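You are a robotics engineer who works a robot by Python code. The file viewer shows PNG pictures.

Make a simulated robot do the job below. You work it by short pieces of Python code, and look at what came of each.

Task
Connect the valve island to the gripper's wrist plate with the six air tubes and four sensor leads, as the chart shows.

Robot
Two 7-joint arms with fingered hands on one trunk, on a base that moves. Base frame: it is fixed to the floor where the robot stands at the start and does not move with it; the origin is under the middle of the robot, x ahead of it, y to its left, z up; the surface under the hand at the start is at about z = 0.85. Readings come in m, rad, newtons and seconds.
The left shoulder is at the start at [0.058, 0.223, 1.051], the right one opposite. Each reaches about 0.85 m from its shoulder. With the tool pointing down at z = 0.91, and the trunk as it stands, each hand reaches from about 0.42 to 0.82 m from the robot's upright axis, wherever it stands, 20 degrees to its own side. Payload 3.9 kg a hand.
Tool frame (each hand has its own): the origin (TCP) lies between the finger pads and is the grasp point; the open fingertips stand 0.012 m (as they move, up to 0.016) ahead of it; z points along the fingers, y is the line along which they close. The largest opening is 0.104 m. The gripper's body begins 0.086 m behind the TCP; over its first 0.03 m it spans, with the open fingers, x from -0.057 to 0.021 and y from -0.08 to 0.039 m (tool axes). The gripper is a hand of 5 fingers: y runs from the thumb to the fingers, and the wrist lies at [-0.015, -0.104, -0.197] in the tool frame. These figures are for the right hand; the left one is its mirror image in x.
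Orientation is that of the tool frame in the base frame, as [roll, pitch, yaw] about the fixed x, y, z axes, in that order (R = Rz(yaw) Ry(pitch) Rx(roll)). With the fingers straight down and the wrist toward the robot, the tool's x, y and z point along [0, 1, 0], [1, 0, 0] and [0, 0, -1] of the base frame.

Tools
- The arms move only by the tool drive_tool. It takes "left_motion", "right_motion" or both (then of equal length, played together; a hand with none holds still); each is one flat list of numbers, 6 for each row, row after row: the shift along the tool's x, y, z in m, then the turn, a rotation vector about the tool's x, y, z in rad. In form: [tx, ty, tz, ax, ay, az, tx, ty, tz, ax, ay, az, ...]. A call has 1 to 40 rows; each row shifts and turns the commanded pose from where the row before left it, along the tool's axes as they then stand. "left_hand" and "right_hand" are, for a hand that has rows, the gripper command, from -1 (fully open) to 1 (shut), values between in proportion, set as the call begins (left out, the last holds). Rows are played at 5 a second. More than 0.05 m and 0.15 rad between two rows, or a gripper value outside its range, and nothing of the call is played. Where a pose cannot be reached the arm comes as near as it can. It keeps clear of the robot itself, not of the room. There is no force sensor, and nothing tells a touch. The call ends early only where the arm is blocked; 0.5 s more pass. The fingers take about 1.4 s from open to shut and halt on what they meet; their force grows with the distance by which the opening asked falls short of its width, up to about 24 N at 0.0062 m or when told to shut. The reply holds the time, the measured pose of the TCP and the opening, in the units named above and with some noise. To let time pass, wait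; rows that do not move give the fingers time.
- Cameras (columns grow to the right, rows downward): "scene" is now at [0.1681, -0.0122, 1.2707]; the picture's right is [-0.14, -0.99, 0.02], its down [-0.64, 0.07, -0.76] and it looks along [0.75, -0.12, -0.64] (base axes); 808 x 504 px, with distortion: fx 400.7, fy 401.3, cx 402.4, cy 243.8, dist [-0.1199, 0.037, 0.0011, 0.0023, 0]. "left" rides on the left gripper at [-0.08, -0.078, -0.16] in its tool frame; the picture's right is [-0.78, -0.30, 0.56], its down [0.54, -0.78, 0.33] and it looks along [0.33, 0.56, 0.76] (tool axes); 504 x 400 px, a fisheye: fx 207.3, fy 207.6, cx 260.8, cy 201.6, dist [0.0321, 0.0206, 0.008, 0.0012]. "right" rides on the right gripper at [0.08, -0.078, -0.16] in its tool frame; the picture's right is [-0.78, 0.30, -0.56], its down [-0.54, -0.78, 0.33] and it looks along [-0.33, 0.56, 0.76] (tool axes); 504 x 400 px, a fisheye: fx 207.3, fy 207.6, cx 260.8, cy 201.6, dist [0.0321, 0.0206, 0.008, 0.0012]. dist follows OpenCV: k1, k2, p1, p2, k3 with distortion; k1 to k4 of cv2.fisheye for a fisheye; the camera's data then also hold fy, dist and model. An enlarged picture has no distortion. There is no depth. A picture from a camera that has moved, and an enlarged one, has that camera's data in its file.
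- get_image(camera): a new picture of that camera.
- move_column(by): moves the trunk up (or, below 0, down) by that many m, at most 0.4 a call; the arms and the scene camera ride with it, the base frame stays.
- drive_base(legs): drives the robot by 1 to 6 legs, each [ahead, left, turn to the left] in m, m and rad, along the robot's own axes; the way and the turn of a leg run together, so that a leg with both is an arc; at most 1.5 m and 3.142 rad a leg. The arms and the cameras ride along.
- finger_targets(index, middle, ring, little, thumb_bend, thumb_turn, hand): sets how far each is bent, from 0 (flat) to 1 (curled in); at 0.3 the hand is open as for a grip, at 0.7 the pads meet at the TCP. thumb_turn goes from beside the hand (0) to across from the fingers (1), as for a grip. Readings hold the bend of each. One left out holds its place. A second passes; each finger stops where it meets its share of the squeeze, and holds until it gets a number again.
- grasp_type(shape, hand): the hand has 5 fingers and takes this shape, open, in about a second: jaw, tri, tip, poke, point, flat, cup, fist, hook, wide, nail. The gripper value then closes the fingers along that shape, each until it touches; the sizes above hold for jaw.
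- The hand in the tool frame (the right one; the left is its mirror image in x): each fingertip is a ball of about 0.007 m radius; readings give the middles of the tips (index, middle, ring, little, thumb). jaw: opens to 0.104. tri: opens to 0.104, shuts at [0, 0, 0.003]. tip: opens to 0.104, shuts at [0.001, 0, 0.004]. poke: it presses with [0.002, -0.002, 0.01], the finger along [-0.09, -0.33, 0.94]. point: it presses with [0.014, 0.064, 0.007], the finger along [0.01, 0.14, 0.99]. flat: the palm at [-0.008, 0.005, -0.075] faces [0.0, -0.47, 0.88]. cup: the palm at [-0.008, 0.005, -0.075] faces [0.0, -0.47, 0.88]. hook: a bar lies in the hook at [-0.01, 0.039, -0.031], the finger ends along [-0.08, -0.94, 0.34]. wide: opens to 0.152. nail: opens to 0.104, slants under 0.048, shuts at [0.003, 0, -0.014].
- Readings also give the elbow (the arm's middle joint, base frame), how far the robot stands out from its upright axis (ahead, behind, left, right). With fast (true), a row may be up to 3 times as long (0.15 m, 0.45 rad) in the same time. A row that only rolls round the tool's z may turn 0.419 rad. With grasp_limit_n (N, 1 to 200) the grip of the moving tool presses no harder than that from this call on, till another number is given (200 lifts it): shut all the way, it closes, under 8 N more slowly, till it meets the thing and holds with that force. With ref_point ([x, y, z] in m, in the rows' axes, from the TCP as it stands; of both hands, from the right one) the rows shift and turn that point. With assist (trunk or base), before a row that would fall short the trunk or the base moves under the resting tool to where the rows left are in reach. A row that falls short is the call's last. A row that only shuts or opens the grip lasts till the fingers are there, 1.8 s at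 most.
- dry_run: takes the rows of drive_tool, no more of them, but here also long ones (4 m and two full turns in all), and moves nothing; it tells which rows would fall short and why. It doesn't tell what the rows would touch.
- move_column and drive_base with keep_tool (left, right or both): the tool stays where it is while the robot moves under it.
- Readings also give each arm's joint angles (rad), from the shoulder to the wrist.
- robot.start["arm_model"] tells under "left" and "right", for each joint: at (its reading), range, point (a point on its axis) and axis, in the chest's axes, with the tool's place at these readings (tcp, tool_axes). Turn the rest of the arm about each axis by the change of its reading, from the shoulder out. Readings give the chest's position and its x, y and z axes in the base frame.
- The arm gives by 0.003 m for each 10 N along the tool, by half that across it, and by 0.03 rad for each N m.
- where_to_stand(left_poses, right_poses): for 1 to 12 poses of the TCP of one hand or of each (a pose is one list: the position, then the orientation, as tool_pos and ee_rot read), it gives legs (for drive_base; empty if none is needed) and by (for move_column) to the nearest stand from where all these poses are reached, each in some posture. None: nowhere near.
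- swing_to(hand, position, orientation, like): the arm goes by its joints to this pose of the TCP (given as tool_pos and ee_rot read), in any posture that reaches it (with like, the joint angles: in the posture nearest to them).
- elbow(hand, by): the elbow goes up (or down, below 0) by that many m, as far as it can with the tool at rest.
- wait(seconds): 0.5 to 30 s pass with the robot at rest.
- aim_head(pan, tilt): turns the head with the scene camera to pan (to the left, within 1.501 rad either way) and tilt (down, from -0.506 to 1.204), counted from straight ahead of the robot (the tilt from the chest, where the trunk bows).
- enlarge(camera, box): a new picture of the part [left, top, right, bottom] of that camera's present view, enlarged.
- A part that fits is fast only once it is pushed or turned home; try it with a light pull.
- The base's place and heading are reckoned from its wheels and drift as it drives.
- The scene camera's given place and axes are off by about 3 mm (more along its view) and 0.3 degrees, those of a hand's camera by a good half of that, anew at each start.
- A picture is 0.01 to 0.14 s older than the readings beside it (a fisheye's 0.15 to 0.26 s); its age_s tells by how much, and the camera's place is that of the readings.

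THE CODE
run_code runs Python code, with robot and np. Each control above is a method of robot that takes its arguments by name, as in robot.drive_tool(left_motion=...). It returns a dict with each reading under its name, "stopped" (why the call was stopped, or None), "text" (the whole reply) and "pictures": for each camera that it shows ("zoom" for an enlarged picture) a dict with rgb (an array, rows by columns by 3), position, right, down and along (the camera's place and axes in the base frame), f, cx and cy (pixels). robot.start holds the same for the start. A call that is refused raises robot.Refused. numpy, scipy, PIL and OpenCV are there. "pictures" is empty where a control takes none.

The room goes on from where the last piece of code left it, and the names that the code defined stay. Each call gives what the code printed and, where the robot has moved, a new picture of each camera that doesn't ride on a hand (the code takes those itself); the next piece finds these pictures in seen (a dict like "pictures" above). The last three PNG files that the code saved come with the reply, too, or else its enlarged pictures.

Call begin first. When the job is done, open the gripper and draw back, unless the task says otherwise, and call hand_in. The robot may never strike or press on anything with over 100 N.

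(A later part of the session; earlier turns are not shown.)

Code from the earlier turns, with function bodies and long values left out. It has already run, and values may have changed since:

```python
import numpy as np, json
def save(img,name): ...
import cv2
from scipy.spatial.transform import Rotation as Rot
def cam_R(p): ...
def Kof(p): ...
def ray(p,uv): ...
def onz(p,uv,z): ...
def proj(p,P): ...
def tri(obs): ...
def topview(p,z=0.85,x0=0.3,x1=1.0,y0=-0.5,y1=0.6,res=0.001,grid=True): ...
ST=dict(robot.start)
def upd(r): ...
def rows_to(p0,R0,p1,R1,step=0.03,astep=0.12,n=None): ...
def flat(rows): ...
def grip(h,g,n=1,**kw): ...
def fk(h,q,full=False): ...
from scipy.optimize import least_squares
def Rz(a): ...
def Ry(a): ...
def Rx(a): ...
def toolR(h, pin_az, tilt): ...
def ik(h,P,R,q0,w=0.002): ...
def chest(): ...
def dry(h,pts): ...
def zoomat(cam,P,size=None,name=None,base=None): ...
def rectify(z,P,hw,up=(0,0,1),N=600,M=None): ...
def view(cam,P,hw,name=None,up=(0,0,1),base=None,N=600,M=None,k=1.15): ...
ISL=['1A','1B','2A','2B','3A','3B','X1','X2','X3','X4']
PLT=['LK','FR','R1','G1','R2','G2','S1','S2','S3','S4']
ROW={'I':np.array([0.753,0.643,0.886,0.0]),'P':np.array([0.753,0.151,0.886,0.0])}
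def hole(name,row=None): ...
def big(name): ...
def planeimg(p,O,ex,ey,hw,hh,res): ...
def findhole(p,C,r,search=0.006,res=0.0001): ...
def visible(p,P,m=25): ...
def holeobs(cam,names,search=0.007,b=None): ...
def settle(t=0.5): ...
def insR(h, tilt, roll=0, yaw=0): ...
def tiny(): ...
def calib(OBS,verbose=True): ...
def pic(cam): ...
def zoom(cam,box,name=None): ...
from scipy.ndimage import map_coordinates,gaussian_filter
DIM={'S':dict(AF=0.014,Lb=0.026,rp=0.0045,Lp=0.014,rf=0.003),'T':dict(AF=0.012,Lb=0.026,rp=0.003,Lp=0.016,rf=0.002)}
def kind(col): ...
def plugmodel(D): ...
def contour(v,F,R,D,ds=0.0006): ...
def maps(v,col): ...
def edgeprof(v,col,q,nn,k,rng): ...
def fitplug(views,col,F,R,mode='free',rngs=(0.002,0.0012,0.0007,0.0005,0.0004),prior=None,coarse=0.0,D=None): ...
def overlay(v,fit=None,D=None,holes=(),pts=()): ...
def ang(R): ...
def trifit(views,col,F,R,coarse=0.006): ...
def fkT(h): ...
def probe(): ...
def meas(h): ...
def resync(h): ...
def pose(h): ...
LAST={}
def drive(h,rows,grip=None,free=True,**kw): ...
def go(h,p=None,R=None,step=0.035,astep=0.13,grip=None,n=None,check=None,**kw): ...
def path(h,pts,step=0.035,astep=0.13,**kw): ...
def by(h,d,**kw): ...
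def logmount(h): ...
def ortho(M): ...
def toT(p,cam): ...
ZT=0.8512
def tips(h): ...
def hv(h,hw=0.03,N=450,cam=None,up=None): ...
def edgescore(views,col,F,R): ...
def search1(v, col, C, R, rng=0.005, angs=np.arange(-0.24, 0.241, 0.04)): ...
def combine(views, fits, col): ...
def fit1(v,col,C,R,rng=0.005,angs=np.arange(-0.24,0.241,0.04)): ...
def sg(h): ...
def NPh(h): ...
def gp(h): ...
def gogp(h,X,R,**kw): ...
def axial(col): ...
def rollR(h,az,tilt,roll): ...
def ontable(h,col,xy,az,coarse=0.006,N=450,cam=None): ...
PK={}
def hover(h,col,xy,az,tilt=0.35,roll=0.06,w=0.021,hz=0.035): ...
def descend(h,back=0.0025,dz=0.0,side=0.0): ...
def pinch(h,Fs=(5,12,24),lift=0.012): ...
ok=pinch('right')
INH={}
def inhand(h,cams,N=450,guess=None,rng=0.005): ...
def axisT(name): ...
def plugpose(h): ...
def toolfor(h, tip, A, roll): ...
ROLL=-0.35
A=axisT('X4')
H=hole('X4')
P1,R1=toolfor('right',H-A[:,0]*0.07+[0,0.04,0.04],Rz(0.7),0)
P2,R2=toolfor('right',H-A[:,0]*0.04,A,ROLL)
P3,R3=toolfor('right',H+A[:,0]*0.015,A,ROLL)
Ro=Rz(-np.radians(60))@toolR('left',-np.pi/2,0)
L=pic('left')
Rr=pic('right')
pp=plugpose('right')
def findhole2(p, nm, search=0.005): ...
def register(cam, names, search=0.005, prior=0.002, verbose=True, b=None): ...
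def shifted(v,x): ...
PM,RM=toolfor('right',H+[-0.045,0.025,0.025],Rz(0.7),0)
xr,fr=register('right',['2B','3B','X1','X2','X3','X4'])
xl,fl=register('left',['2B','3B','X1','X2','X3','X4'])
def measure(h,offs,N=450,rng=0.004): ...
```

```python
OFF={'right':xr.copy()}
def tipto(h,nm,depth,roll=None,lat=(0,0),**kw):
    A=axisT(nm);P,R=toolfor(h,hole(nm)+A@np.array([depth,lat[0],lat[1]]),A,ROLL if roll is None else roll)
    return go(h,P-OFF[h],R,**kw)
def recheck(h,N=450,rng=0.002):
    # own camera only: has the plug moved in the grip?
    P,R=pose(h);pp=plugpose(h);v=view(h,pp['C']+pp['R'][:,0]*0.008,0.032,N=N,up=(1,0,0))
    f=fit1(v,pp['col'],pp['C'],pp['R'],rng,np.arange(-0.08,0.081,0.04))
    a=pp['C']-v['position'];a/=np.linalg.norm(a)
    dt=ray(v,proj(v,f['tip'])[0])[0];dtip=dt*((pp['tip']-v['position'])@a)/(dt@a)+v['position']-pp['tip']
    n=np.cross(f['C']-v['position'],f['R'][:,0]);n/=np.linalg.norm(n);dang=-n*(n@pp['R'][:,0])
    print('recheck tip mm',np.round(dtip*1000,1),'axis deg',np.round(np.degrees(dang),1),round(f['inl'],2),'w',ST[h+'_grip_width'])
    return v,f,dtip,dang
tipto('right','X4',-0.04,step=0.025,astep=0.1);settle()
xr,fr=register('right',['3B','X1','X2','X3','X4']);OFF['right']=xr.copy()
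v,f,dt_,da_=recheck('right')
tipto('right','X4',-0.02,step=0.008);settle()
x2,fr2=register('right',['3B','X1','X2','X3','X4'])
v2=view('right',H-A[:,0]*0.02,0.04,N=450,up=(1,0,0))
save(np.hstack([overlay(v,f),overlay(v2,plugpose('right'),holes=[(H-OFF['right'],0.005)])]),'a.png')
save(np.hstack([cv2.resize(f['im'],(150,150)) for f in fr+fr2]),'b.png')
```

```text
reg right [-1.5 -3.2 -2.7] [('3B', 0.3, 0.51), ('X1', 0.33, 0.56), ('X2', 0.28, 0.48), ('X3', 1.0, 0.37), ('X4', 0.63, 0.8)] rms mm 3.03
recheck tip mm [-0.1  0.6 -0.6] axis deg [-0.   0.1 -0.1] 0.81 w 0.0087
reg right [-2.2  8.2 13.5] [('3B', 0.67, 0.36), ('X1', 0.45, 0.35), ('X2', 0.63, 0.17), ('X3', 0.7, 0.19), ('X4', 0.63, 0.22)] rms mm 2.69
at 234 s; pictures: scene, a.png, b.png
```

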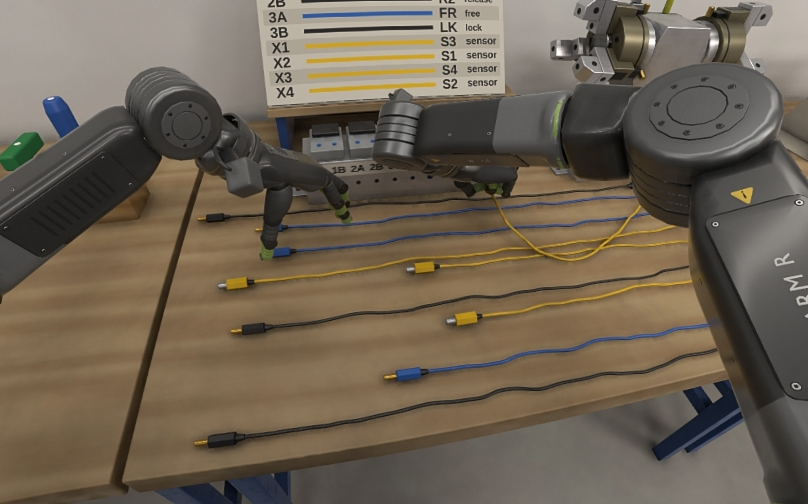

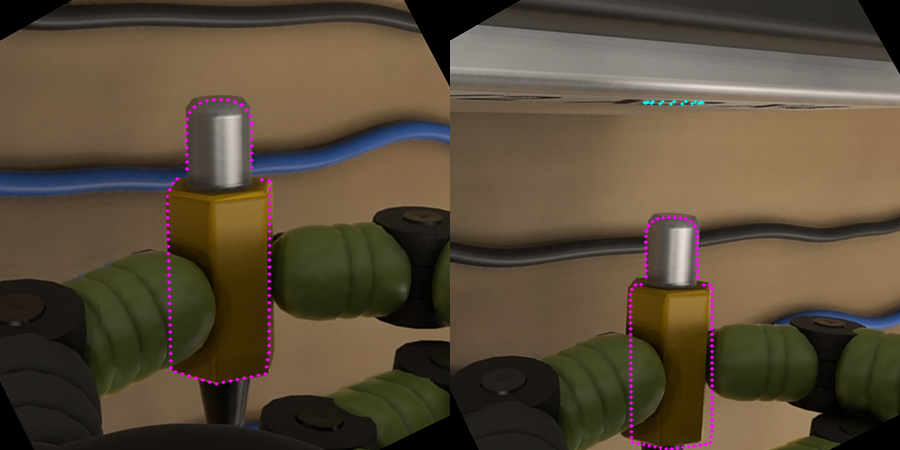

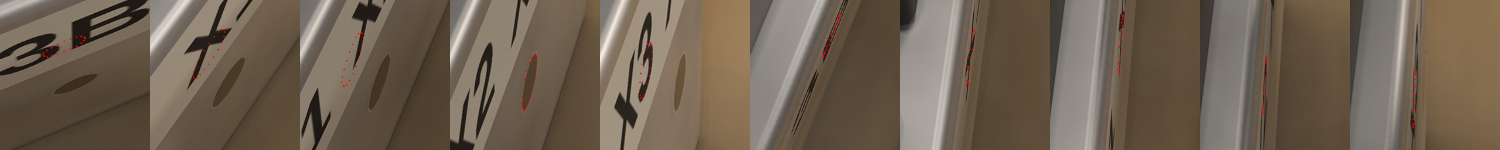

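```python
def findhole2(p,nm,search=0.003):
    C=hole(nm);r=0.0049 if big(nm) else 0.0035
    a=C-p['position'];D=np.linalg.norm(a);hw=search+r+0.003
    v=rectify(p,C,hw,N=int(2*hw/0.0001)//2*2);sc=v['f']/D
    th=np.linspace(0,2*np.pi,60,endpoint=False);ring=np.c_[0*th,np.cos(th),np.sin(th)]*r
    q=proj(v,C+ring);t=np.roll(q,-1,0)-np.roll(q,1,0);wt=np.linalg.norm(t,axis=1);nn=np.c_[t[:,1],-t[:,0]]/wt[:,None]
    if (nn*(q-q.mean(0))).sum()<0: nn=-nn
    g=np.log(gaussian_filter(v['rgb'].astype(np.float32).mean(2),1.2)+8);N=g.shape[0]
    gy,gx=np.gradient(gaussian_filter(g,1.0));mag=np.hypot(gx,gy)+0.012;gx/=mag;gy/=mag
    m=int(search*sc);S=np.zeros((2*m+1,2*m+1))
    for a_,n_ in zip(np.round(q).astype(int),nn):
        sl=(slice(a_[1]-m,a_[1]+m+1),slice(a_[0]-m,a_[0]+m+1));c=gx[sl]*n_[0]+gy[sl]*n_[1];S+=np.clip(c,0,1)**3
    S/=len(q);j=np.unravel_index(np.argmax(S),S.shape);off=np.array([j[1]-m,j[0]-m],float)
    for it in range(2):
        s=np.arange(-4,4.01,0.25);pr=lambda o: map_coordinates(g,[q[:,1,None]+off[1]+nn[:,1,None]*(s+o),q[:,0,None]+off[0]+nn[:,0,None]*(s+o)],order=1,mode='nearest')
        E=pr(1.5)-pr(-1.5);e=s[np.argmax(E,1)]
        sol=least_squares(lambda x:nn@x[:2]+x[2]-e,[0,0,0],loss='cauchy',f_scale=0.7);off=off+sol.x[:2]
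    st=E.max(1);good=np.mean((np.abs(sol.fun)<1.3)&(st>0.04))
    d=ray(v,proj(v,C)[0]+off)[0];im=v['rgb'].copy()
    for a_ in (q+off)[::3]: cv2.circle(im,(int(a_[0]),int(a_[1])),1,(255,0,0),-1)
    return dict(name=nm,d=d,good=float(good),con=float(S.max()),im=im,grow=sol.x[2]/sc)
OFF={'right':np.array([0.0001,-0.0019,0.0025]),'left':xl.copy(),'scene':np.zeros(3)}
def register(cam,names,search=0.0035,prior=0.0015,verbose=True,b=None,store=True):
    b=b or pic(cam);fs=[];x0=OFF[cam].copy()
    for nm in names:
        if not visible(b,hole(nm),10): continue
        z=zoomat(cam,hole(nm),136 if cam=='scene' else 56,None,b);f=findhole2(shifted(z,x0),nm,search)
        f['ok']=f['good']>0.8 and f['con']>0.3 and abs(f['grow'])<0.0004;fs.append(f)
    G=[f for f in fs if f['ok']];o=b['position']+x0
    def res(x): 
        out=[x/prior]
        for f in G:
            X=hole(f['name'])-(o+x);out.append((X-f['d']*(f['d']@X))/0.00012)
        return np.concatenate(out)
    x=least_squares(res,np.zeros(3),loss='soft_l1',f_scale=2,x_scale=1e-3).x if G else np.zeros(3)
    rms=float(np.sqrt((res(x)[3:]**2).sum()/max(1,len(G))))*0.12;ok=len(G)>=1 and rms<0.4
    if verbose: print('reg',cam,np.round((x0+x)*1000,1),'change',np.round(x*1000,1),[(f['name'],round(f['good'],2),round(f['con'],2)) for f in fs],'rms',round(rms,2),'' if ok else 'NOT USED')
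    if ok and store: OFF[cam]=x0+x
    return ok,fs
tipto('right','X4',-0.058,step=0.015);settle()
ok,fr=register('right',['3B','X1','X2','X3','X4'])
tipto('right','X4',-0.04,step=0.008);settle()
ok,fr2=register('right',['3B','X1','X2','X3','X4'],0.002)
v,f,dt_,da_=recheck('right')
save(np.hstack([cv2.resize(f['im'],(150,150)) for f in fr+fr2]),'b.png')
```

```text
reg right [-0.3  0.1  2.2] change [-0.4  2.  -0.3] [('3B', 1.0, 0.8), ('X1', 1.0, 0.79), ('X2', 0.98, 0.8), ('X3', 1.0, 0.77), ('X4', 1.0, 0.73)] rms 0.11 
reg right [-0.1  0.6  1.6] change [ 0.2  0.5 -0.6] [('3B', 0.97, 0.7), ('X1', 0.95, 0.68), ('X2', 0.98, 0.67), ('X3', 1.0, 0.67), ('X4', 1.0, 0.64)] rms 0.12 
recheck tip mm [ 0.1 -0.3  0.3] axis deg [-0.1 -1.9  1.9] 0.82 w 0.0069
at 238 s; pictures: scene, b.png
```

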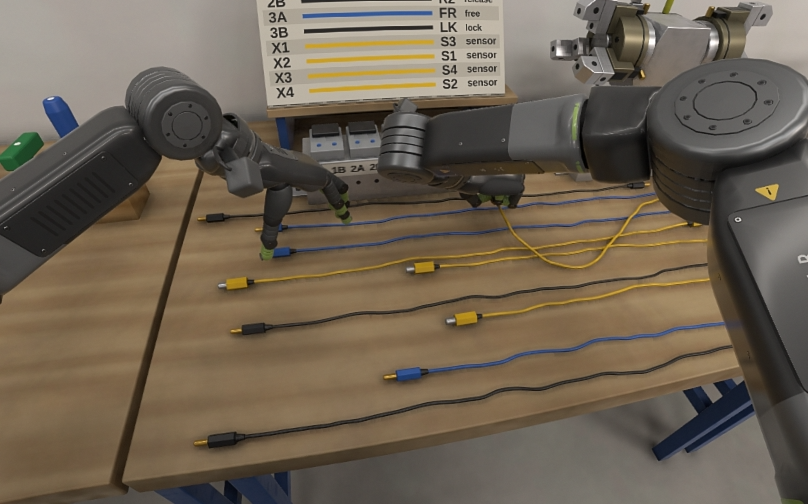

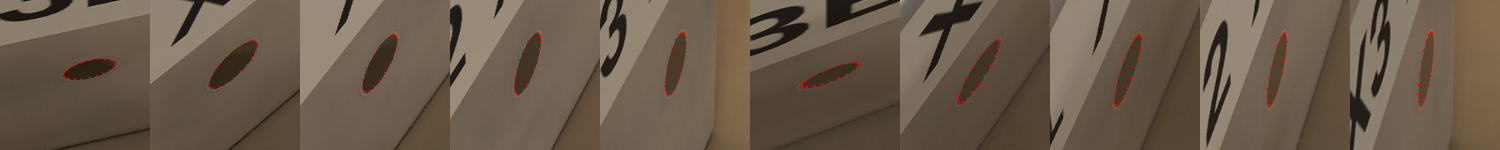

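```python
im0=overlay(v,f)
PM,RM=toolfor('right',H+[-0.055,0.025,0.025],Rz(1.25),0)
go('right',PM,RM,step=0.025,astep=0.1);settle()
print(ST['right_grip_width'],ST['right_fingertips'][0],ST['right_fingertips'][4])
register('right',['2B','3B','X1','X2','X3','X4']);register('left',['3B','X1','X2','X3','X4'])
im=measure('right',{'right':OFF['right'],'left':OFF['left']})
save(np.hstack([im0,im]),'a.png')
```

```text
0.0069 [0.0039, 0.0104, -0.0119] [0.0025, -0.0136, -0.0146]
reg right [0.1 0.4 2.2] change [ 0.2 -0.2  0.6] [('2B', 0.98, 0.85), ('3B', 0.98, 0.86), ('X1', 0.97, 0.84), ('X2', 0.97, 0.83), ('X3', 0.98, 0.87), ('X4', 0.98, 0.89)] rms 0.04 
reg left [ 1.2 -1.  -0.9] change [ 0.  -0.3 -0. ] [('3B', 1.0, 0.84), ('X1', 1.0, 0.84), ('X2', 0.98, 0.84), ('X3', 1.0, 0.82), ('X4', 1.0, 0.82)] rms 0.18 
resid [0. 0.] in hand [ 0.0035 -0.0018 -0.0073] was [ 0.0033 -0.0008 -0.0076] turn [-4.9  7.8  3.5] [0.83, 0.7, 0.78]
at 242 s; pictures: scene, a.png
```

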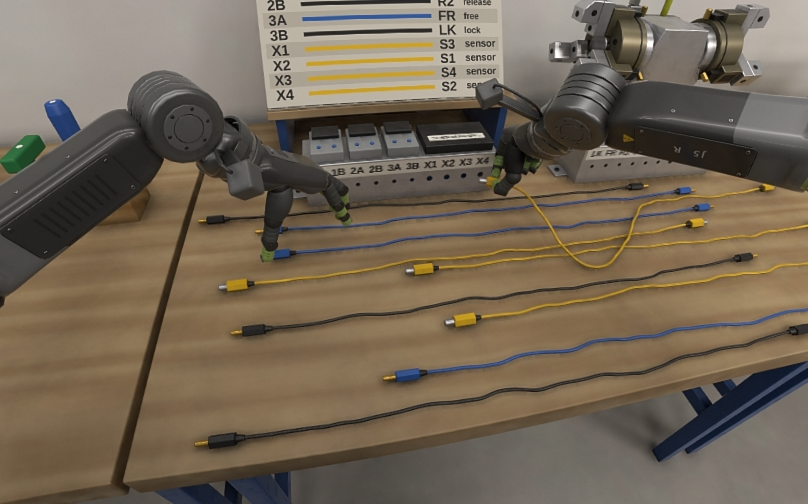

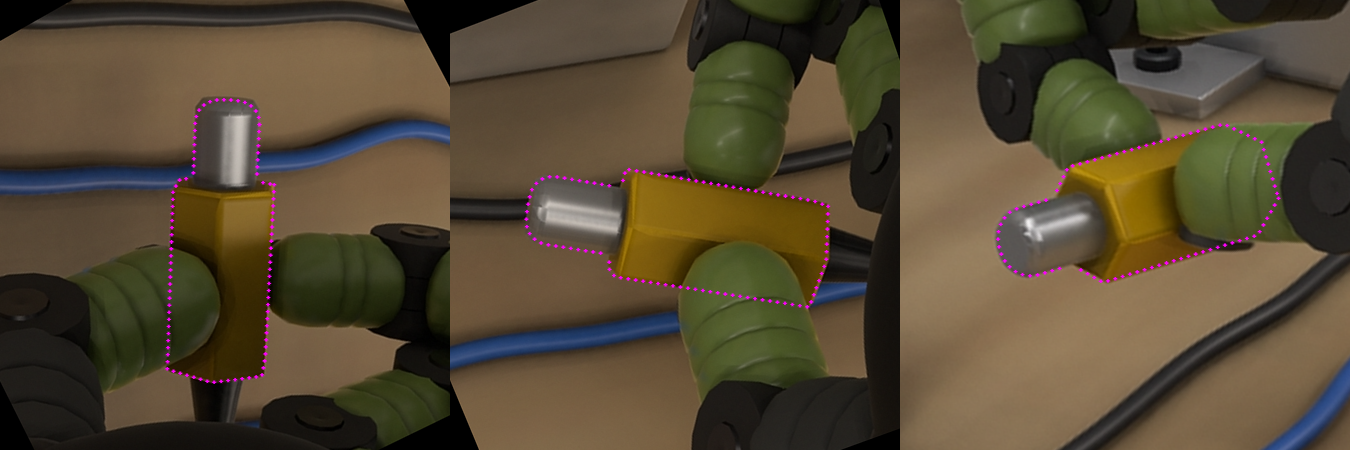

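```python
def update_own(h,N=450,rng=0.002,quiet=False):
    v,f,dtip,dang=recheck(h,N,rng)
    if f['inl']<0.45: print('own fit poor, not used');return v,f
    P,R=pose(h);pp=plugpose(h);D=DIM[kind(pp['col'])]
    # put the seen change down to a shift along the pinch and a turn about the fingers' axis
    a=pp['C']-v['position'];a/=np.linalg.norm(a);ax=pp['R'][:,0]
    n=np.cross(f['C']-v['position'],f['R'][:,0]);n/=np.linalg.norm(n)
    y=R[:,1]-ax*(ax@R[:,1]);y/=np.linalg.norm(y)
    a2=ax-y*(n@ax)/(n@y);a2/=np.linalg.norm(a2)
    d=ray(v,proj(v,f['C'])[0])[0];z=np.cross(ax,y);C=v['position']+d*((pp['C']-v['position'])@z)/(d@z)
    Rn=Rot.align_vectors([a2],[ax])[0].as_matrix()@pp['R']
    INH[h]=(R.T@(C-P),R.T@Rn);return v,f
tipto('right','X4',-0.05,step=0.025,astep=0.1);settle()
register('right',['3B','X1','X2','X3','X4']);update_own('right')
tipto('right','X4',-0.04,step=0.008);settle()
register('right',['3B','X1','X2','X3','X4'],0.002);update_own('right')
tipto('right','X4',-0.003,step=0.01,free=False);settle()
ims=[];v,f=update_own('right');ims.append(overlay(v,f))
for d in(0.001,0.005):
    tipto('right','X4',d,step=0.002,free=False);settle()
    v,f,_,_=recheck('right');ims.append(overlay(v,plugpose('right')));print(d,LAST['right'],ST['right_fingertips'][0],ST['right_fingertips'][4])
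save(np.hstack(ims),'a.png')
```

```text
reg right [0.6 0.4 2.2] change [ 0.5 -0.1  0. ] [('3B', 1.0, 0.79), ('X1', 1.0, 0.77), ('X2', 1.0, 0.76), ('X3', 0.98, 0.75), ('X4', 1.0, 0.7)] rms 0.03 
recheck tip mm [-1.6  1.6 -1.2] axis deg [-0.3  2.8 -2.9] 0.81 w 0.0073
reg right [0.1 1.  2.3] change [-0.5  0.6  0.1] [('3B', 1.0, 0.62), ('X1', 1.0, 0.6), ('X2', 1.0, 0.61), ('X3', 1.0, 0.64), ('X4', 1.0, 0.58)] rms 0.25 
recheck tip mm [-0.3 -0.4  0.5] axis deg [-0.  -0.9  0.9] 0.8 w 0.0073
recheck tip mm [-0.3  0.1  0. ] axis deg [-0.  0. -0.] 0.77 w 0.0073
recheck tip mm [-0.4  0.1  0. ] axis deg [-0.   0.1 -0.1] 0.71 w 0.0073
0.001 (array([-0.0015, -0.0016, -0.0015]), array([-0.0002, -0.002 , -0.0012])) [0.0039, 0.0104, -0.0119] [0.0015, -0.0128, -0.0141]
recheck tip mm [-0.8  0.3 -0.1] axis deg [-0.  -0.5  0.5] 0.53 w 0.0079
0.005 (array([-0.0015,  0.0005,  0.0001]), array([-0.0014, -0.0001, -0.0014])) [0.0038, 0.0096, -0.014] [0.0022, -0.0137, -0.0141]
at 252 s; pictures: scene, a.png
```

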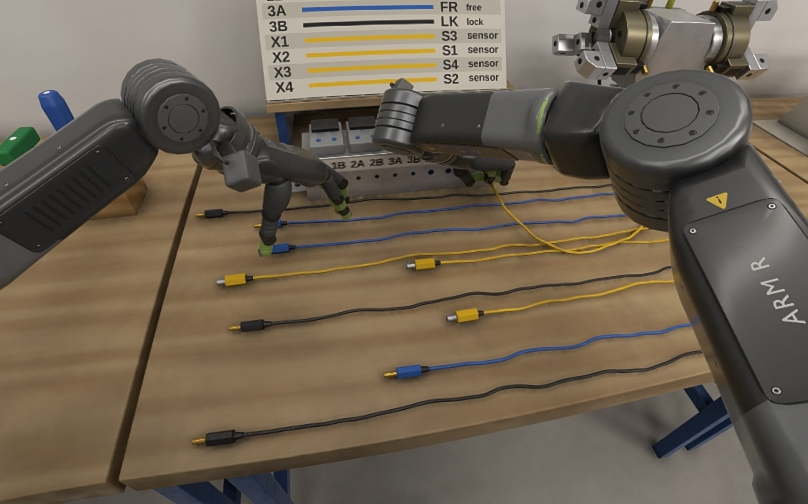

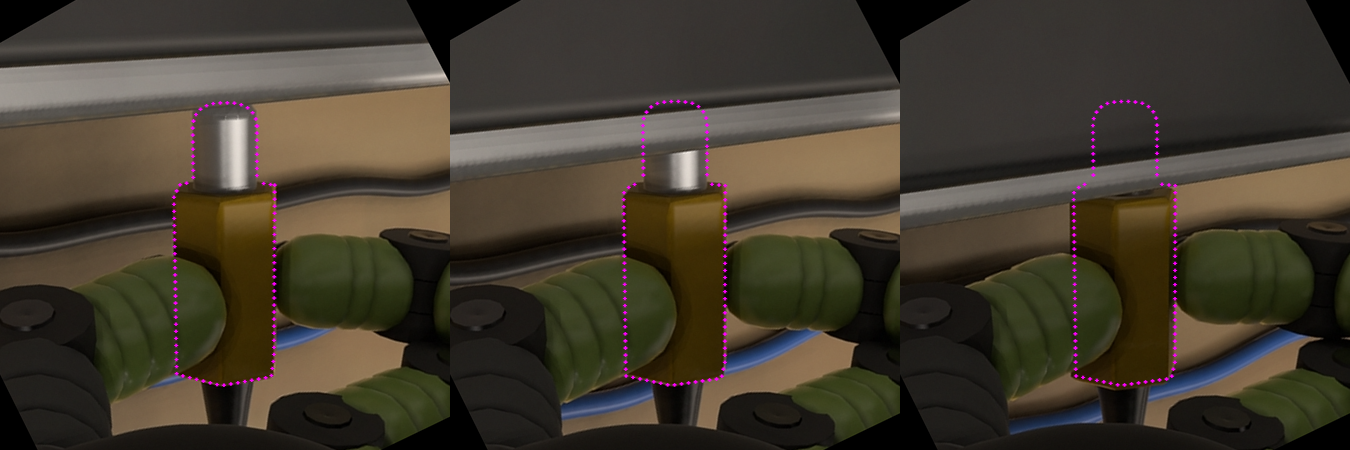

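```python
ZTOP=0.0410
def edge_u(h,nm,show=False):
    # how far the hand's camera truly is ahead (+) of where I reckon it, from the block's upper front edge
    A=axisT(nm);Hh=hole(nm);E=Hh+[0,0,ZTOP]-OFF[h];o=pose(h)[0]
    C=E+A[:,1]*sg(h)*0.045
    v=view(h,C,0.03,N=400,up=(1,0,0));im=planeimg(v,C,A[:,1],-A[:,0],0.022,0.008,0.0001).astype(np.float32)+5
    g=(im[...,2]-im[...,0])/(im[...,2]+im[...,0]);pr=np.median(gaussian_filter(g,1),1);d=pr[:-4]-pr[4:]
    j=np.argmax(d)+2
    return (j*0.0001-0.008),float(d.max())
def status(h,nm,N=300):
    P,R=pose(h);pp=plugpose(h);v=view(h,pp['C']-pp['R'][:,0]*0.004,0.026,N=N,up=(1,0,0))
    e,c=edge_u(h,nm);A=axisT(nm);dep=(pp['tip']+OFF[h]-hole(nm))@A[:,0]
    print('depth cmd %.1f  hand lag %.1f (%.2f)'%(dep*1000,-e*1000,c),'resid',np.round(LAST[h][0]*1000,1),np.round(LAST[h][1]*1000),ST[h+'_fingertips'][0],ST[h+'_fingertips'][4])
    return overlay(v,pp)
ims=[status('right','X4')]
for d in(0.008,0.011,0.013,0.015):
    tipto('right','X4',d,step=0.002,free=False);settle();ims.append(status('right','X4'))
save(np.hstack(ims),'a.png')
```

```text
depth cmd 5.0  hand lag 1.4 (0.12) resid [-1.5  0.5  0.1] [-1. -0. -1.] [0.0038, 0.0096, -0.014] [0.0022, -0.0137, -0.0141]
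depth cmd 8.0  hand lag 1.2 (0.11) resid [-1.3 -0.9  0.2] [ 3. -1. -2.] [0.0038, 0.0098, -0.014] [0.0023, -0.013, -0.0141]
depth cmd 11.0  hand lag 3.0 (0.12) resid [-2.5  0.9  0.4] [ 1.  0. -1.] [0.0038, 0.0098, -0.014] [0.0023, -0.013, -0.0141]
depth cmd 13.0  hand lag 2.6 (0.13) resid [-2.8  1.4 -0.1] [ 1.  0. -3.] [0.0038, 0.0098, -0.014] [0.0023, -0.013, -0.0141]
depth cmd 15.0  hand lag 3.5 (0.13) resid [-3.1 -0.6  1.4] [ 1.  0. -1.] [0.0031, 0.0105, -0.0142] [0.0023, -0.013, -0.0141]
at 257 s; pictures: scene, a.png
```

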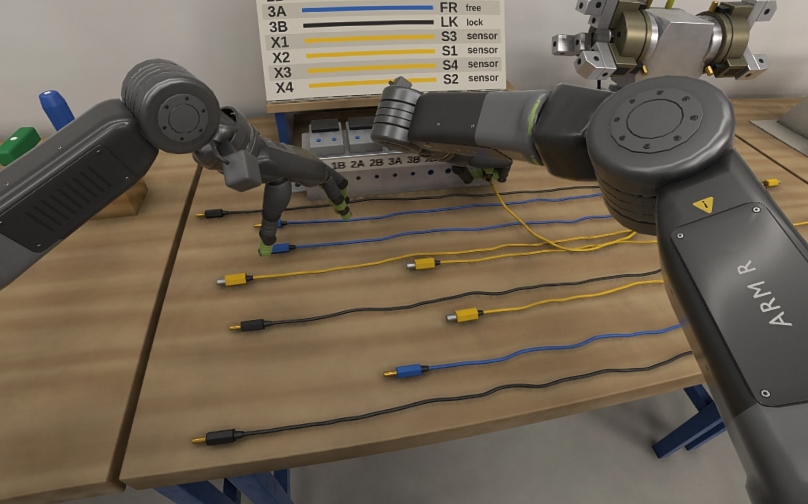

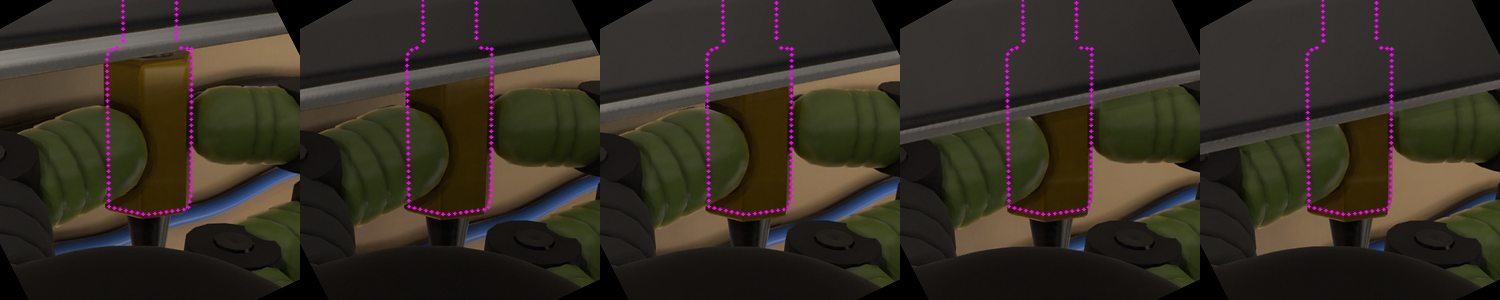

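```python
tipto('right','X4',0.0165,step=0.002,free=False);settle();ims=[status('right','X4')]
tipto('right','X4',0.013,step=0.002,free=False);settle();ims.append(status('right','X4'))
grip('right',1.0,2,grasp_limit_n=3,free=False);settle();print(ST['right_grip_width'])
tipto('right','X4',0.009,step=0.002,free=False);settle();ims.append(status('right','X4'))
grip('right',0.58,3);settle();ims.append(status('right','X4'))
P,R=pose('right');A=axisT('X4')
upv=A@Rx(ROLL)@np.array([0,0,1.])
path('right',[(P+upv*0.02-A[:,0]*0.004,R),(P+upv*0.035+[-0.03,0,0.02],R),(P+[-0.07,-0.03,0.07],insR('right',0.35,0,0.8))],step=0.012);settle()
save(np.hstack(ims),'a.png')
def seated(nm,col,cams,N=450):
    A=axisT(nm);D=DIM[kind(col)];out=[];C=hole(nm)-A[:,0]*0.0135
    for c in cams:
        v=shifted(view(c,C-OFF[c],0.03,N=N),OFF[c])
        out.append(overlay(v,dict(F=hole(nm),R=A@Rx(sg('right' if nm in ISL else 'left')*ROLL),col=col)))
    return np.hstack(out)
register('right',['3B','X1','X2','X3']);register('scene',['3B','X1','X2','X3'])
save(seated('X4','y',['right','left','scene']),'b.png')
```

```text
depth cmd 16.5  hand lag 3.6 (0.13) resid [-2.5  1.  -0.2] [ 1.  2. -1.] [0.0031, 0.0105, -0.0142] [0.0023, -0.013, -0.0141]
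depth cmd 13.0  hand lag 1.0 (0.13) resid [0.1 0.4 0. ] [ 2. -1.  3.] [0.0029, 0.01, -0.0138] [0.0033, -0.0146, -0.0143]
0.008
depth cmd 9.0  hand lag 0.5 (0.12) resid [ 0.1 -1.4  0.3] [-0. -2. -0.] [0.0033, 0.0104, -0.0131] [0.0039, -0.0152, -0.0148]
depth cmd 9.0  hand lag 1.2 (0.12) resid [-1.2  0.1 -1.3] [ 3. -2. -3.] [0.0024, 0.0177, -0.0128] [0.004, -0.0197, -0.015]
reg right [-0.4 -0.6  1.6] change [-0.5 -1.6 -0.8] [('3B', 1.0, 0.88), ('X1', 0.97, 0.86), ('X2', 0.97, 0.86), ('X3', 0.97, 0.85)] rms 0.08 
reg scene [-0.5  0.2  0.3] change [-0.5  0.2  0.3] [('3B', 1.0, 0.86), ('X1', 1.0, 0.87), ('X2', 1.0, 0.86), ('X3', 1.0, 0.86)] rms 0.04
at 269 s; pictures: scene, a.png, b.png
```

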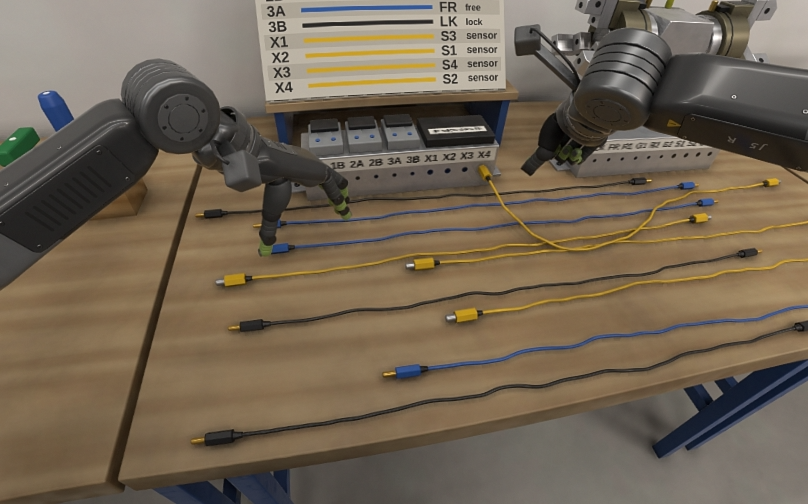

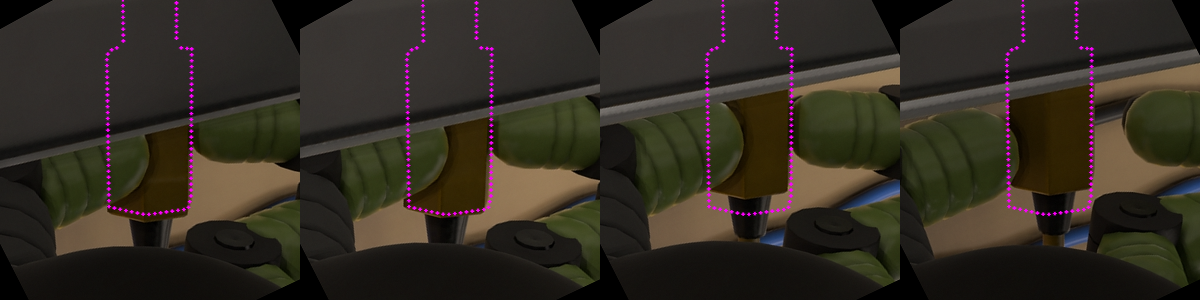

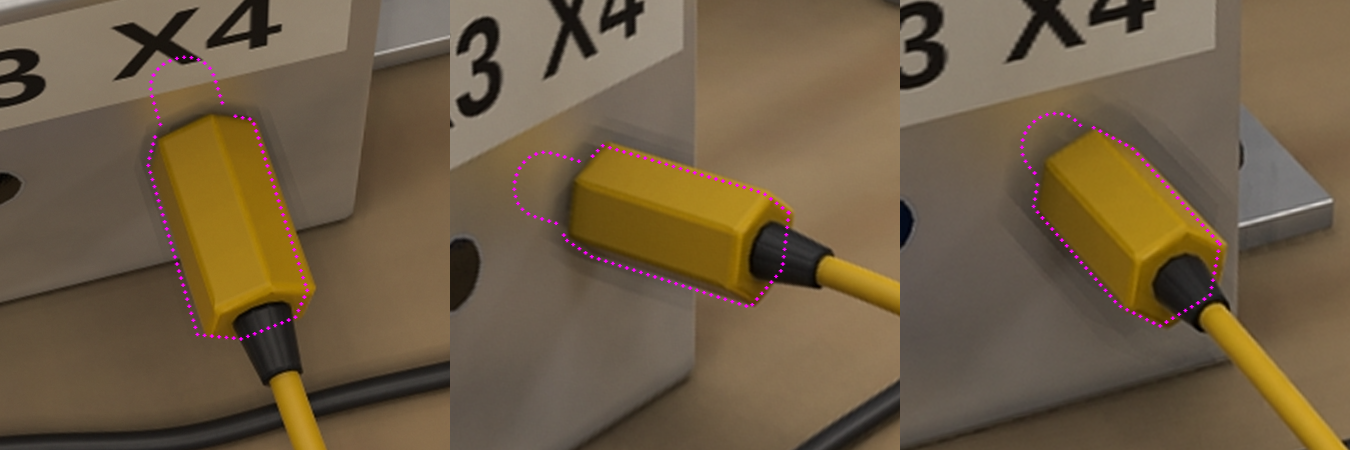

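```python
LOG={'X4':'y1 (right end near u .69, v -.20)'}
OBSR=lambda deg: Rz(-np.radians(deg))@toolR('left',-np.pi/2,0)
go('left',[0.62,0.82,0.94],OBSR(65))
S=pic('scene');save(topview(S,z=0.855,x0=0.33,x1=0.8,y0=-0.3,y1=0.9),'a.png')
v,f=hover('right','y',(0.584,0.505),np.pi/2)
save(overlay(v,f),'b.png')
```

```text
hover [0.5822 0.5058 0.8582] [89.6 -0.1 -0.2] 0.87 w 0.0211
at 274 s; pictures: scene, a.png, b.png
```

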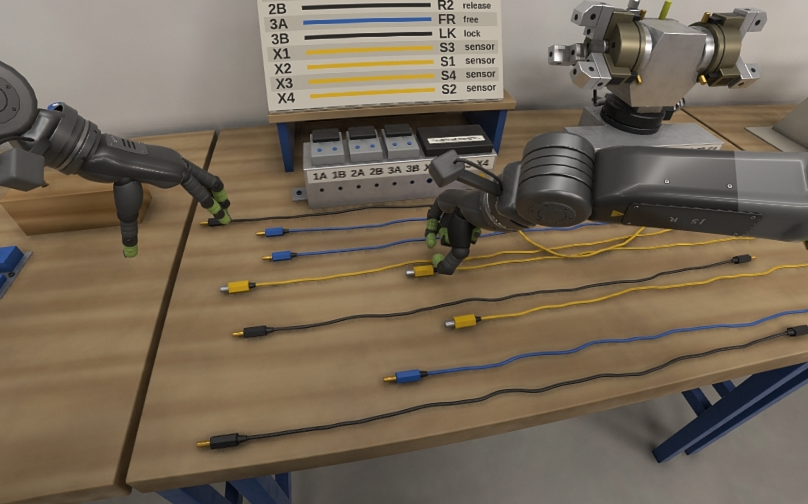

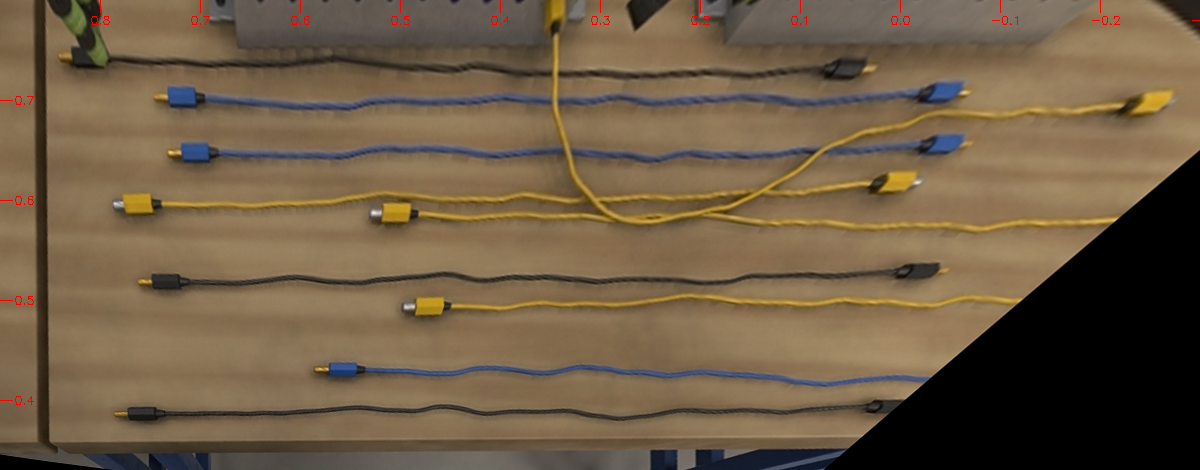

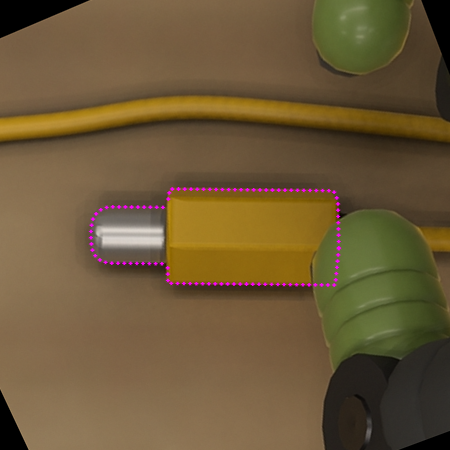

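```python
print(onz(v,[(270,112)],ZT+0.002)-f['C'])
PK['right']['roll']=0.0
v2,f2=descend('right',side=-0.0012,back=0.003)
ok=pinch('right')
def nominal(h):
    K=PK[h];Rt=rollR(h,0,K['tilt']-0.1,0).T;INH[h]=(np.array([0.0035*sg(h),-0.0015,-0.0082]),Rt)
def near(nm,k=5):
    L=ISL if nm in ISL else PLT;free=[n for n in L if n not in LOG];i=L.index(nm)
    return sorted(free,key=lambda n:abs(L.index(n)-i))[:k]
def mpose(h,nm,yaw=1.15,off=(-0.06,0.03,0.03)):
    s=sg(h);return toolfor(h,hole(nm)+np.array(off)*[1,s,1],Rz(s*yaw),0)
def measure2(h,nm,rng=0.004):
    o='left' if h=='right' else 'right'
    register(h,near(nm));register(o,near(nm))
    return measure(h,{h:OFF[h],o:OFF[o]},rng=rng)
if ok:
    nominal('right');by('right',[0,0,0.04],step=0.012)
    go('right',*mpose('right','X3'),step=0.02,astep=0.1)
    go('left',[0.62,0.68,0.92],OBSR(60));settle()
    save(np.hstack([overlay(v2,f2),measure2('right','X3')]),'a.png')
```

```text
[[ 0.0235 -0.0035 -0.005 ]]
down [0.5818 0.5074 0.8582] [89.  0.  0.] 0.94 [ 0.0001 -0.0011  0.0003] [0.0024, 0.0177, -0.0128] [0.004, -0.0197, -0.015]
pinch [0.0095, 0.0092, 0.0077, 0.0066] [0.0029, 0.0102, -0.0125] [0.003, -0.0133, -0.0151]
reg right [-1.4 -0.1  2.5] change [-1.   0.5  1. ] [('X3', 1.0, 0.9), ('X2', 1.0, 0.85), ('X1', 1.0, 0.83), ('3B', 1.0, 0.86), ('3A', 1.0, 0.84)] rms 0.13 
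reg left [ 0.2 -1.6 -0.8] change [-1.  -0.6  0.2] [('X3', 1.0, 0.82), ('X2', 1.0, 0.83), ('X1', 1.0, 0.83), ('3B', 1.0, 0.83), ('3A', 1.0, 0.83)] rms 0.41 NOT USED
resid [0.0006 0.0006] in hand [ 0.0038 -0.0019 -0.0076] was [ 0.0035 -0.0015 -0.0082] turn [-1.7  6.6  0.7] [0.8, 0.7, 0.7]
at 290 s; pictures: scene, a.png
```

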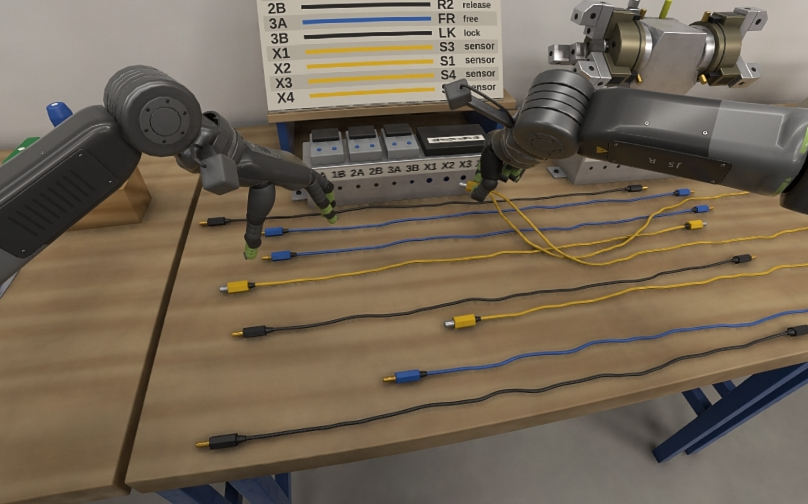

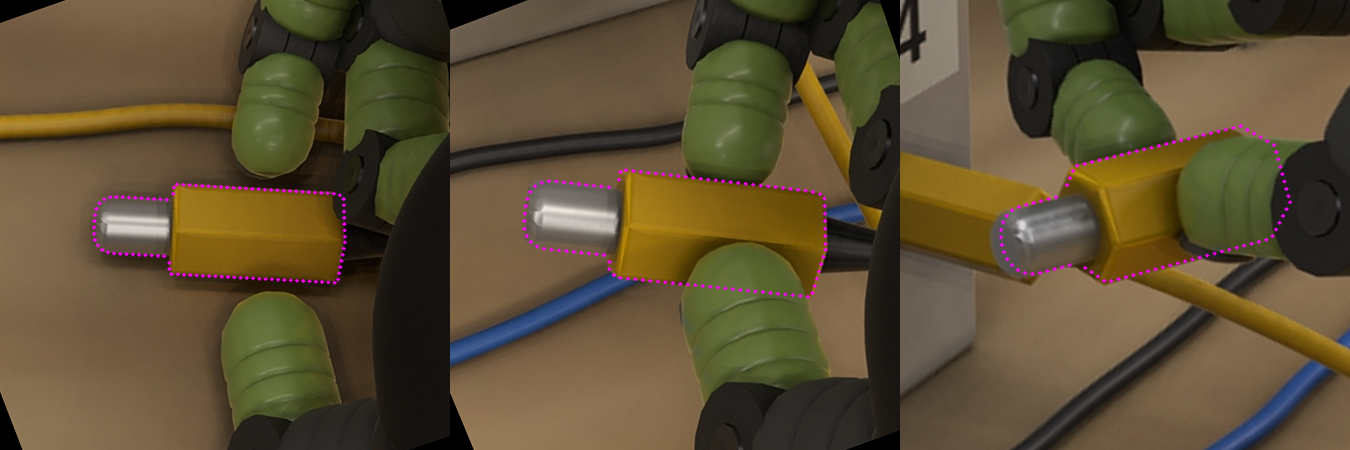

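```python
def register(cam,names,search=0.0035,prior=0.0015,verbose=True,b=None,store=True):
    b=b or pic(cam);fs=[];x0=OFF[cam].copy()
    for nm in names:
        if not visible(b,hole(nm),10): continue
        z=zoomat(cam,hole(nm),136 if cam=='scene' else 56,None,b);f=findhole2(shifted(z,x0),nm,search)
        f['ok']=f['good']>0.8 and f['con']>0.4 and abs(f['grow'])<0.0004;fs.append(f)
    G=[f for f in fs if f['ok']];o=b['position']+x0
    def res(x): 
        out=[x/prior]
        for f in G:
            X=hole(f['name'])-(o+x);out.append((X-f['d']*(f['d']@X))/(0.0008*np.linalg.norm(X)))
        return np.concatenate(out)
    x=least_squares(res,np.zeros(3),loss='soft_l1',f_scale=2,x_scale=1e-3).x if G else np.zeros(3)
    rms=float(np.sqrt((res(x)[3:]**2).sum()/max(1,len(G))))*0.8;ok=len(G)>=1 and rms<2.2
    if verbose: print('reg',cam,np.round((x0+x)*1000,1),'change',np.round(x*1000,1),[f['name'] for f in G],'of',len(fs),'mrad',round(rms,2),'' if ok else 'NOT USED')
    if ok and store: OFF[cam]=x0+x
    return ok,fs
LAG0={}
def status(h,nm,N=300):
    P,R=pose(h);pp=plugpose(h);v=view(h,pp['C']-pp['R'][:,0]*0.002,0.026,N=N,up=(1,0,0))
    e,c=edge_u(h,nm);A=axisT(nm);dep=(pp['tip']+OFF[h]-hole(nm))@A[:,0]
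    f=fit1(v,pp['col'],pp['C'],pp['R'],0.004,np.arange(-0.12,0.121,0.04))
    mv=A.T@(f['C']-pp['C']);lag=-e-LAG0.get(h,0)
    print('cmd %.1f lag %.1f (%.2f) slip'%(dep*1000,lag*1000,c),np.round(mv*1000,1),'turn',np.round(ang(A.T@f['R'])[:2],0),'inl %.2f -> depth %.1f'%(f['inl'],(dep-lag+mv[0])*1000),'resid',np.round(LAST[h][0]*1000,1),'w',ST[h+'_grip_width'])
    return overlay(v,f),dep-lag+mv[0]
def feed(h,nm,roll=None):
    tipto(h,nm,-0.058,roll,lat=(0,0.025),step=0.02,astep=0.1)
    tipto(h,nm,-0.055,roll,step=0.01);settle()
    register(h,near(nm));update_own(h)
    tipto(h,nm,-0.042,roll,step=0.008,free=False);settle()
    register(h,near(nm),0.002);v0,f0=update_own(h)
    tipto(h,nm,-0.003,roll,step=0.01,free=False);settle()
    v,f=update_own(h);ims=[cv2.resize(overlay(v0,f0),(300,300)),cv2.resize(overlay(v,f),(300,300))]
    tipto(h,nm,-0.001,roll,step=0.002,free=False);settle();LAG0[h]=-edge_u(h,nm)[0];print('lag0',LAG0[h])
    for d in(0.003,0.006):
        tipto(h,nm,d,roll,step=0.002,free=False);settle();im,dep=status(h,nm);ims.append(im)
    return np.hstack(ims),dep
im,dep=feed('right','X3');save(im,'a.png')
```

```text
reg right [-0.6  0.8  1.7] change [ 0.8  0.9 -0.9] ['X3', 'X2', 'X1', '3B', '3A'] of 5 mrad 0.64 
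recheck tip mm [-0.2  0.2 -0.1] axis deg [-0.   0.2 -0.2] 0.81 w 0.007
reg right [-0.5  0.2  0.5] change [ 0.1 -0.6 -1.2] ['X3', 'X2', 'X1', '3B', '3A'] of 5 mrad 1.48 
recheck tip mm [-0.1  0.1 -0.1] axis deg [-0.   0.3 -0.3] 0.84 w 0.007
recheck tip mm [ 0.2 -0.  -0. ] axis deg [ 0.  -0.1  0.1] 0.84 w 0.007
lag0 0.0005999999999999998
cmd 3.0 lag 0.5 (0.08) slip [-0.3 -1.4 -1.2] turn [5. 5.] inl 0.61 -> depth 2.2 resid [-1.3 -0.3 -1.4] w 0.0065
cmd 6.0 lag 0.5 (0.09) slip [ 0.  -0.3  0.3] turn [6. 7.] inl 0.56 -> depth 5.5 resid [-0.3  0.3 -2.1] w 0.0062
at 301 s; pictures: scene, a.png
```

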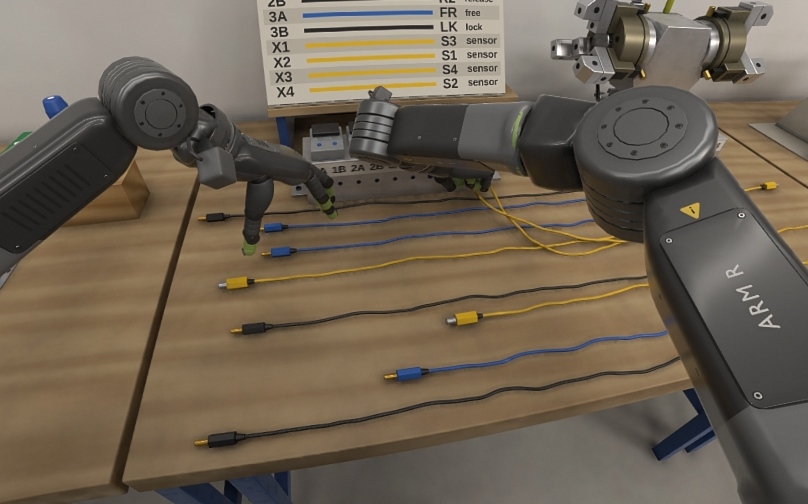

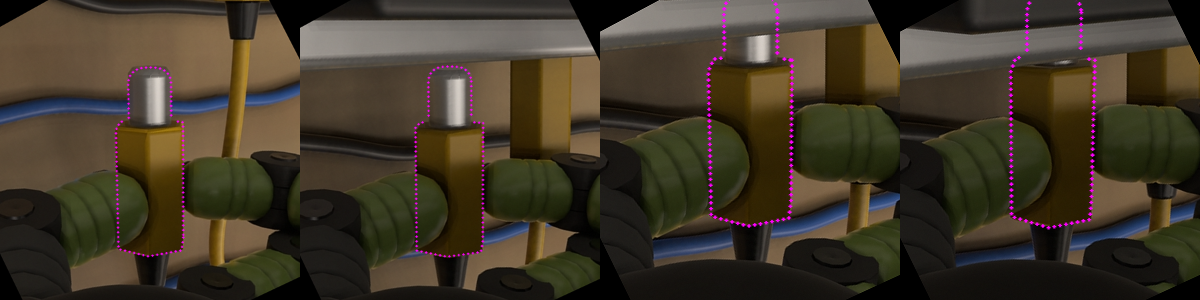

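```python
def home(h,nm,roll=None,over=0.004):
    Lp=DIM[kind(PK[h]['col'])]['Lp'];ims=[]
    for d in(Lp-0.002,Lp+0.002,Lp+over):
        tipto(h,nm,d,roll,step=0.002,free=False);settle();im,dep=status(h,nm);ims.append(im)
    return ims,dep
def release(h,nm,roll=None,pull=True):
    Lp=DIM[kind(PK[h]['col'])]['Lp'];s=sg(h);roll=ROLL if roll is None else roll
    tipto(h,nm,Lp+0.001,roll,step=0.002,free=False)
    im=None
    if pull:
        grip(h,1.0,2,grasp_limit_n=3,free=False);settle()
        tipto(h,nm,Lp-0.003,roll,step=0.002,free=False);settle();im,dep=status(h,nm)
    grip(h,0.58,3);settle()
    P,R=pose(h);A=axisT(nm);upv=A@Rx(s*roll)@np.array([0,0,1.])
    path(h,[(P+upv*0.02-A[:,0]*0.004,R),(P+upv*0.035+[-0.03,0,0.025],R)],step=0.012)
    go(h,P+[-0.07,-0.03*s,0.075],insR(h,0.35,0,0.8*s),step=0.02);settle()
    return im
def gap(nm,col,cams,N=400,roll=None):
    # fit the seated plug's body; gives the gap to the face
    A=axisT(nm);h='right' if nm in ISL else 'left';C=hole(nm)-A[:,0]*0.0135;R=A@Rx(sg(h)*(ROLL if roll is None else roll))
    vs=[shifted(view(c,C-OFF[c],0.03,N=N),OFF[c]) for c in cams]
    D=dict(DIM[kind(col)]);D['Lp']=0.0005;D['rf']=0.0002
    f=fitplug(vs,col,hole(nm),R,rngs=(0.0015,0.001,0.0006,0.0004),D=D)
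    print(nm,'body front at',np.round(A.T@(f['F']-hole(nm))*1000,1),'centre',np.round(A.T@(f['C']-C)*1000,1),ang(A.T@f['R']),round(f['inl'],2))
    return np.hstack([overlay(v,f,D) for v in vs])
ims,dep=home('right','X3')
ims.append(release('right','X3'));LOG['X3']='y3 (right end near u .577, v -.25)'
save(np.hstack(ims),'a.png')
for c in('right','left','scene'): register(c,near('X3',4),verbose=False)
save(gap('X3','y',['right','left','scene']),'b.png')
```

```text
cmd 10.0 lag 2.9 (0.12) slip [-0.3 -0.5  0. ] turn [6. 7.] inl 0.51 -> depth 6.8 resid [-4.3  0.9 -0.8] w 0.0061
cmd 14.0 lag 3.5 (0.11) slip [-1.3 -0.8 -0. ] turn [6. 4.] inl 0.40 -> depth 9.2 resid [-4.6  0.6 -0.9] w 0.0062
cmd 16.0 lag 2.8 (0.12) slip [-1.3 -0.9 -0.1] turn [6. 4.] inl 0.34 -> depth 11.9 resid [-2.8  0.5 -1.2] w 0.0062
cmd 9.0 lag -0.9 (0.12) slip [ 1.4 -1.2 -2.2] turn [5. 5.] inl 0.36 -> depth 11.3 resid [ 1.4  0.3 -0.3] w 0.0072
X3 body front at [-0.1 -0.2  0.4] centre [-0.1 -0.4  0.5] [  1.   -0.4 -16.8] 0.88
at 317 s; pictures: scene, a.png, b.png
```

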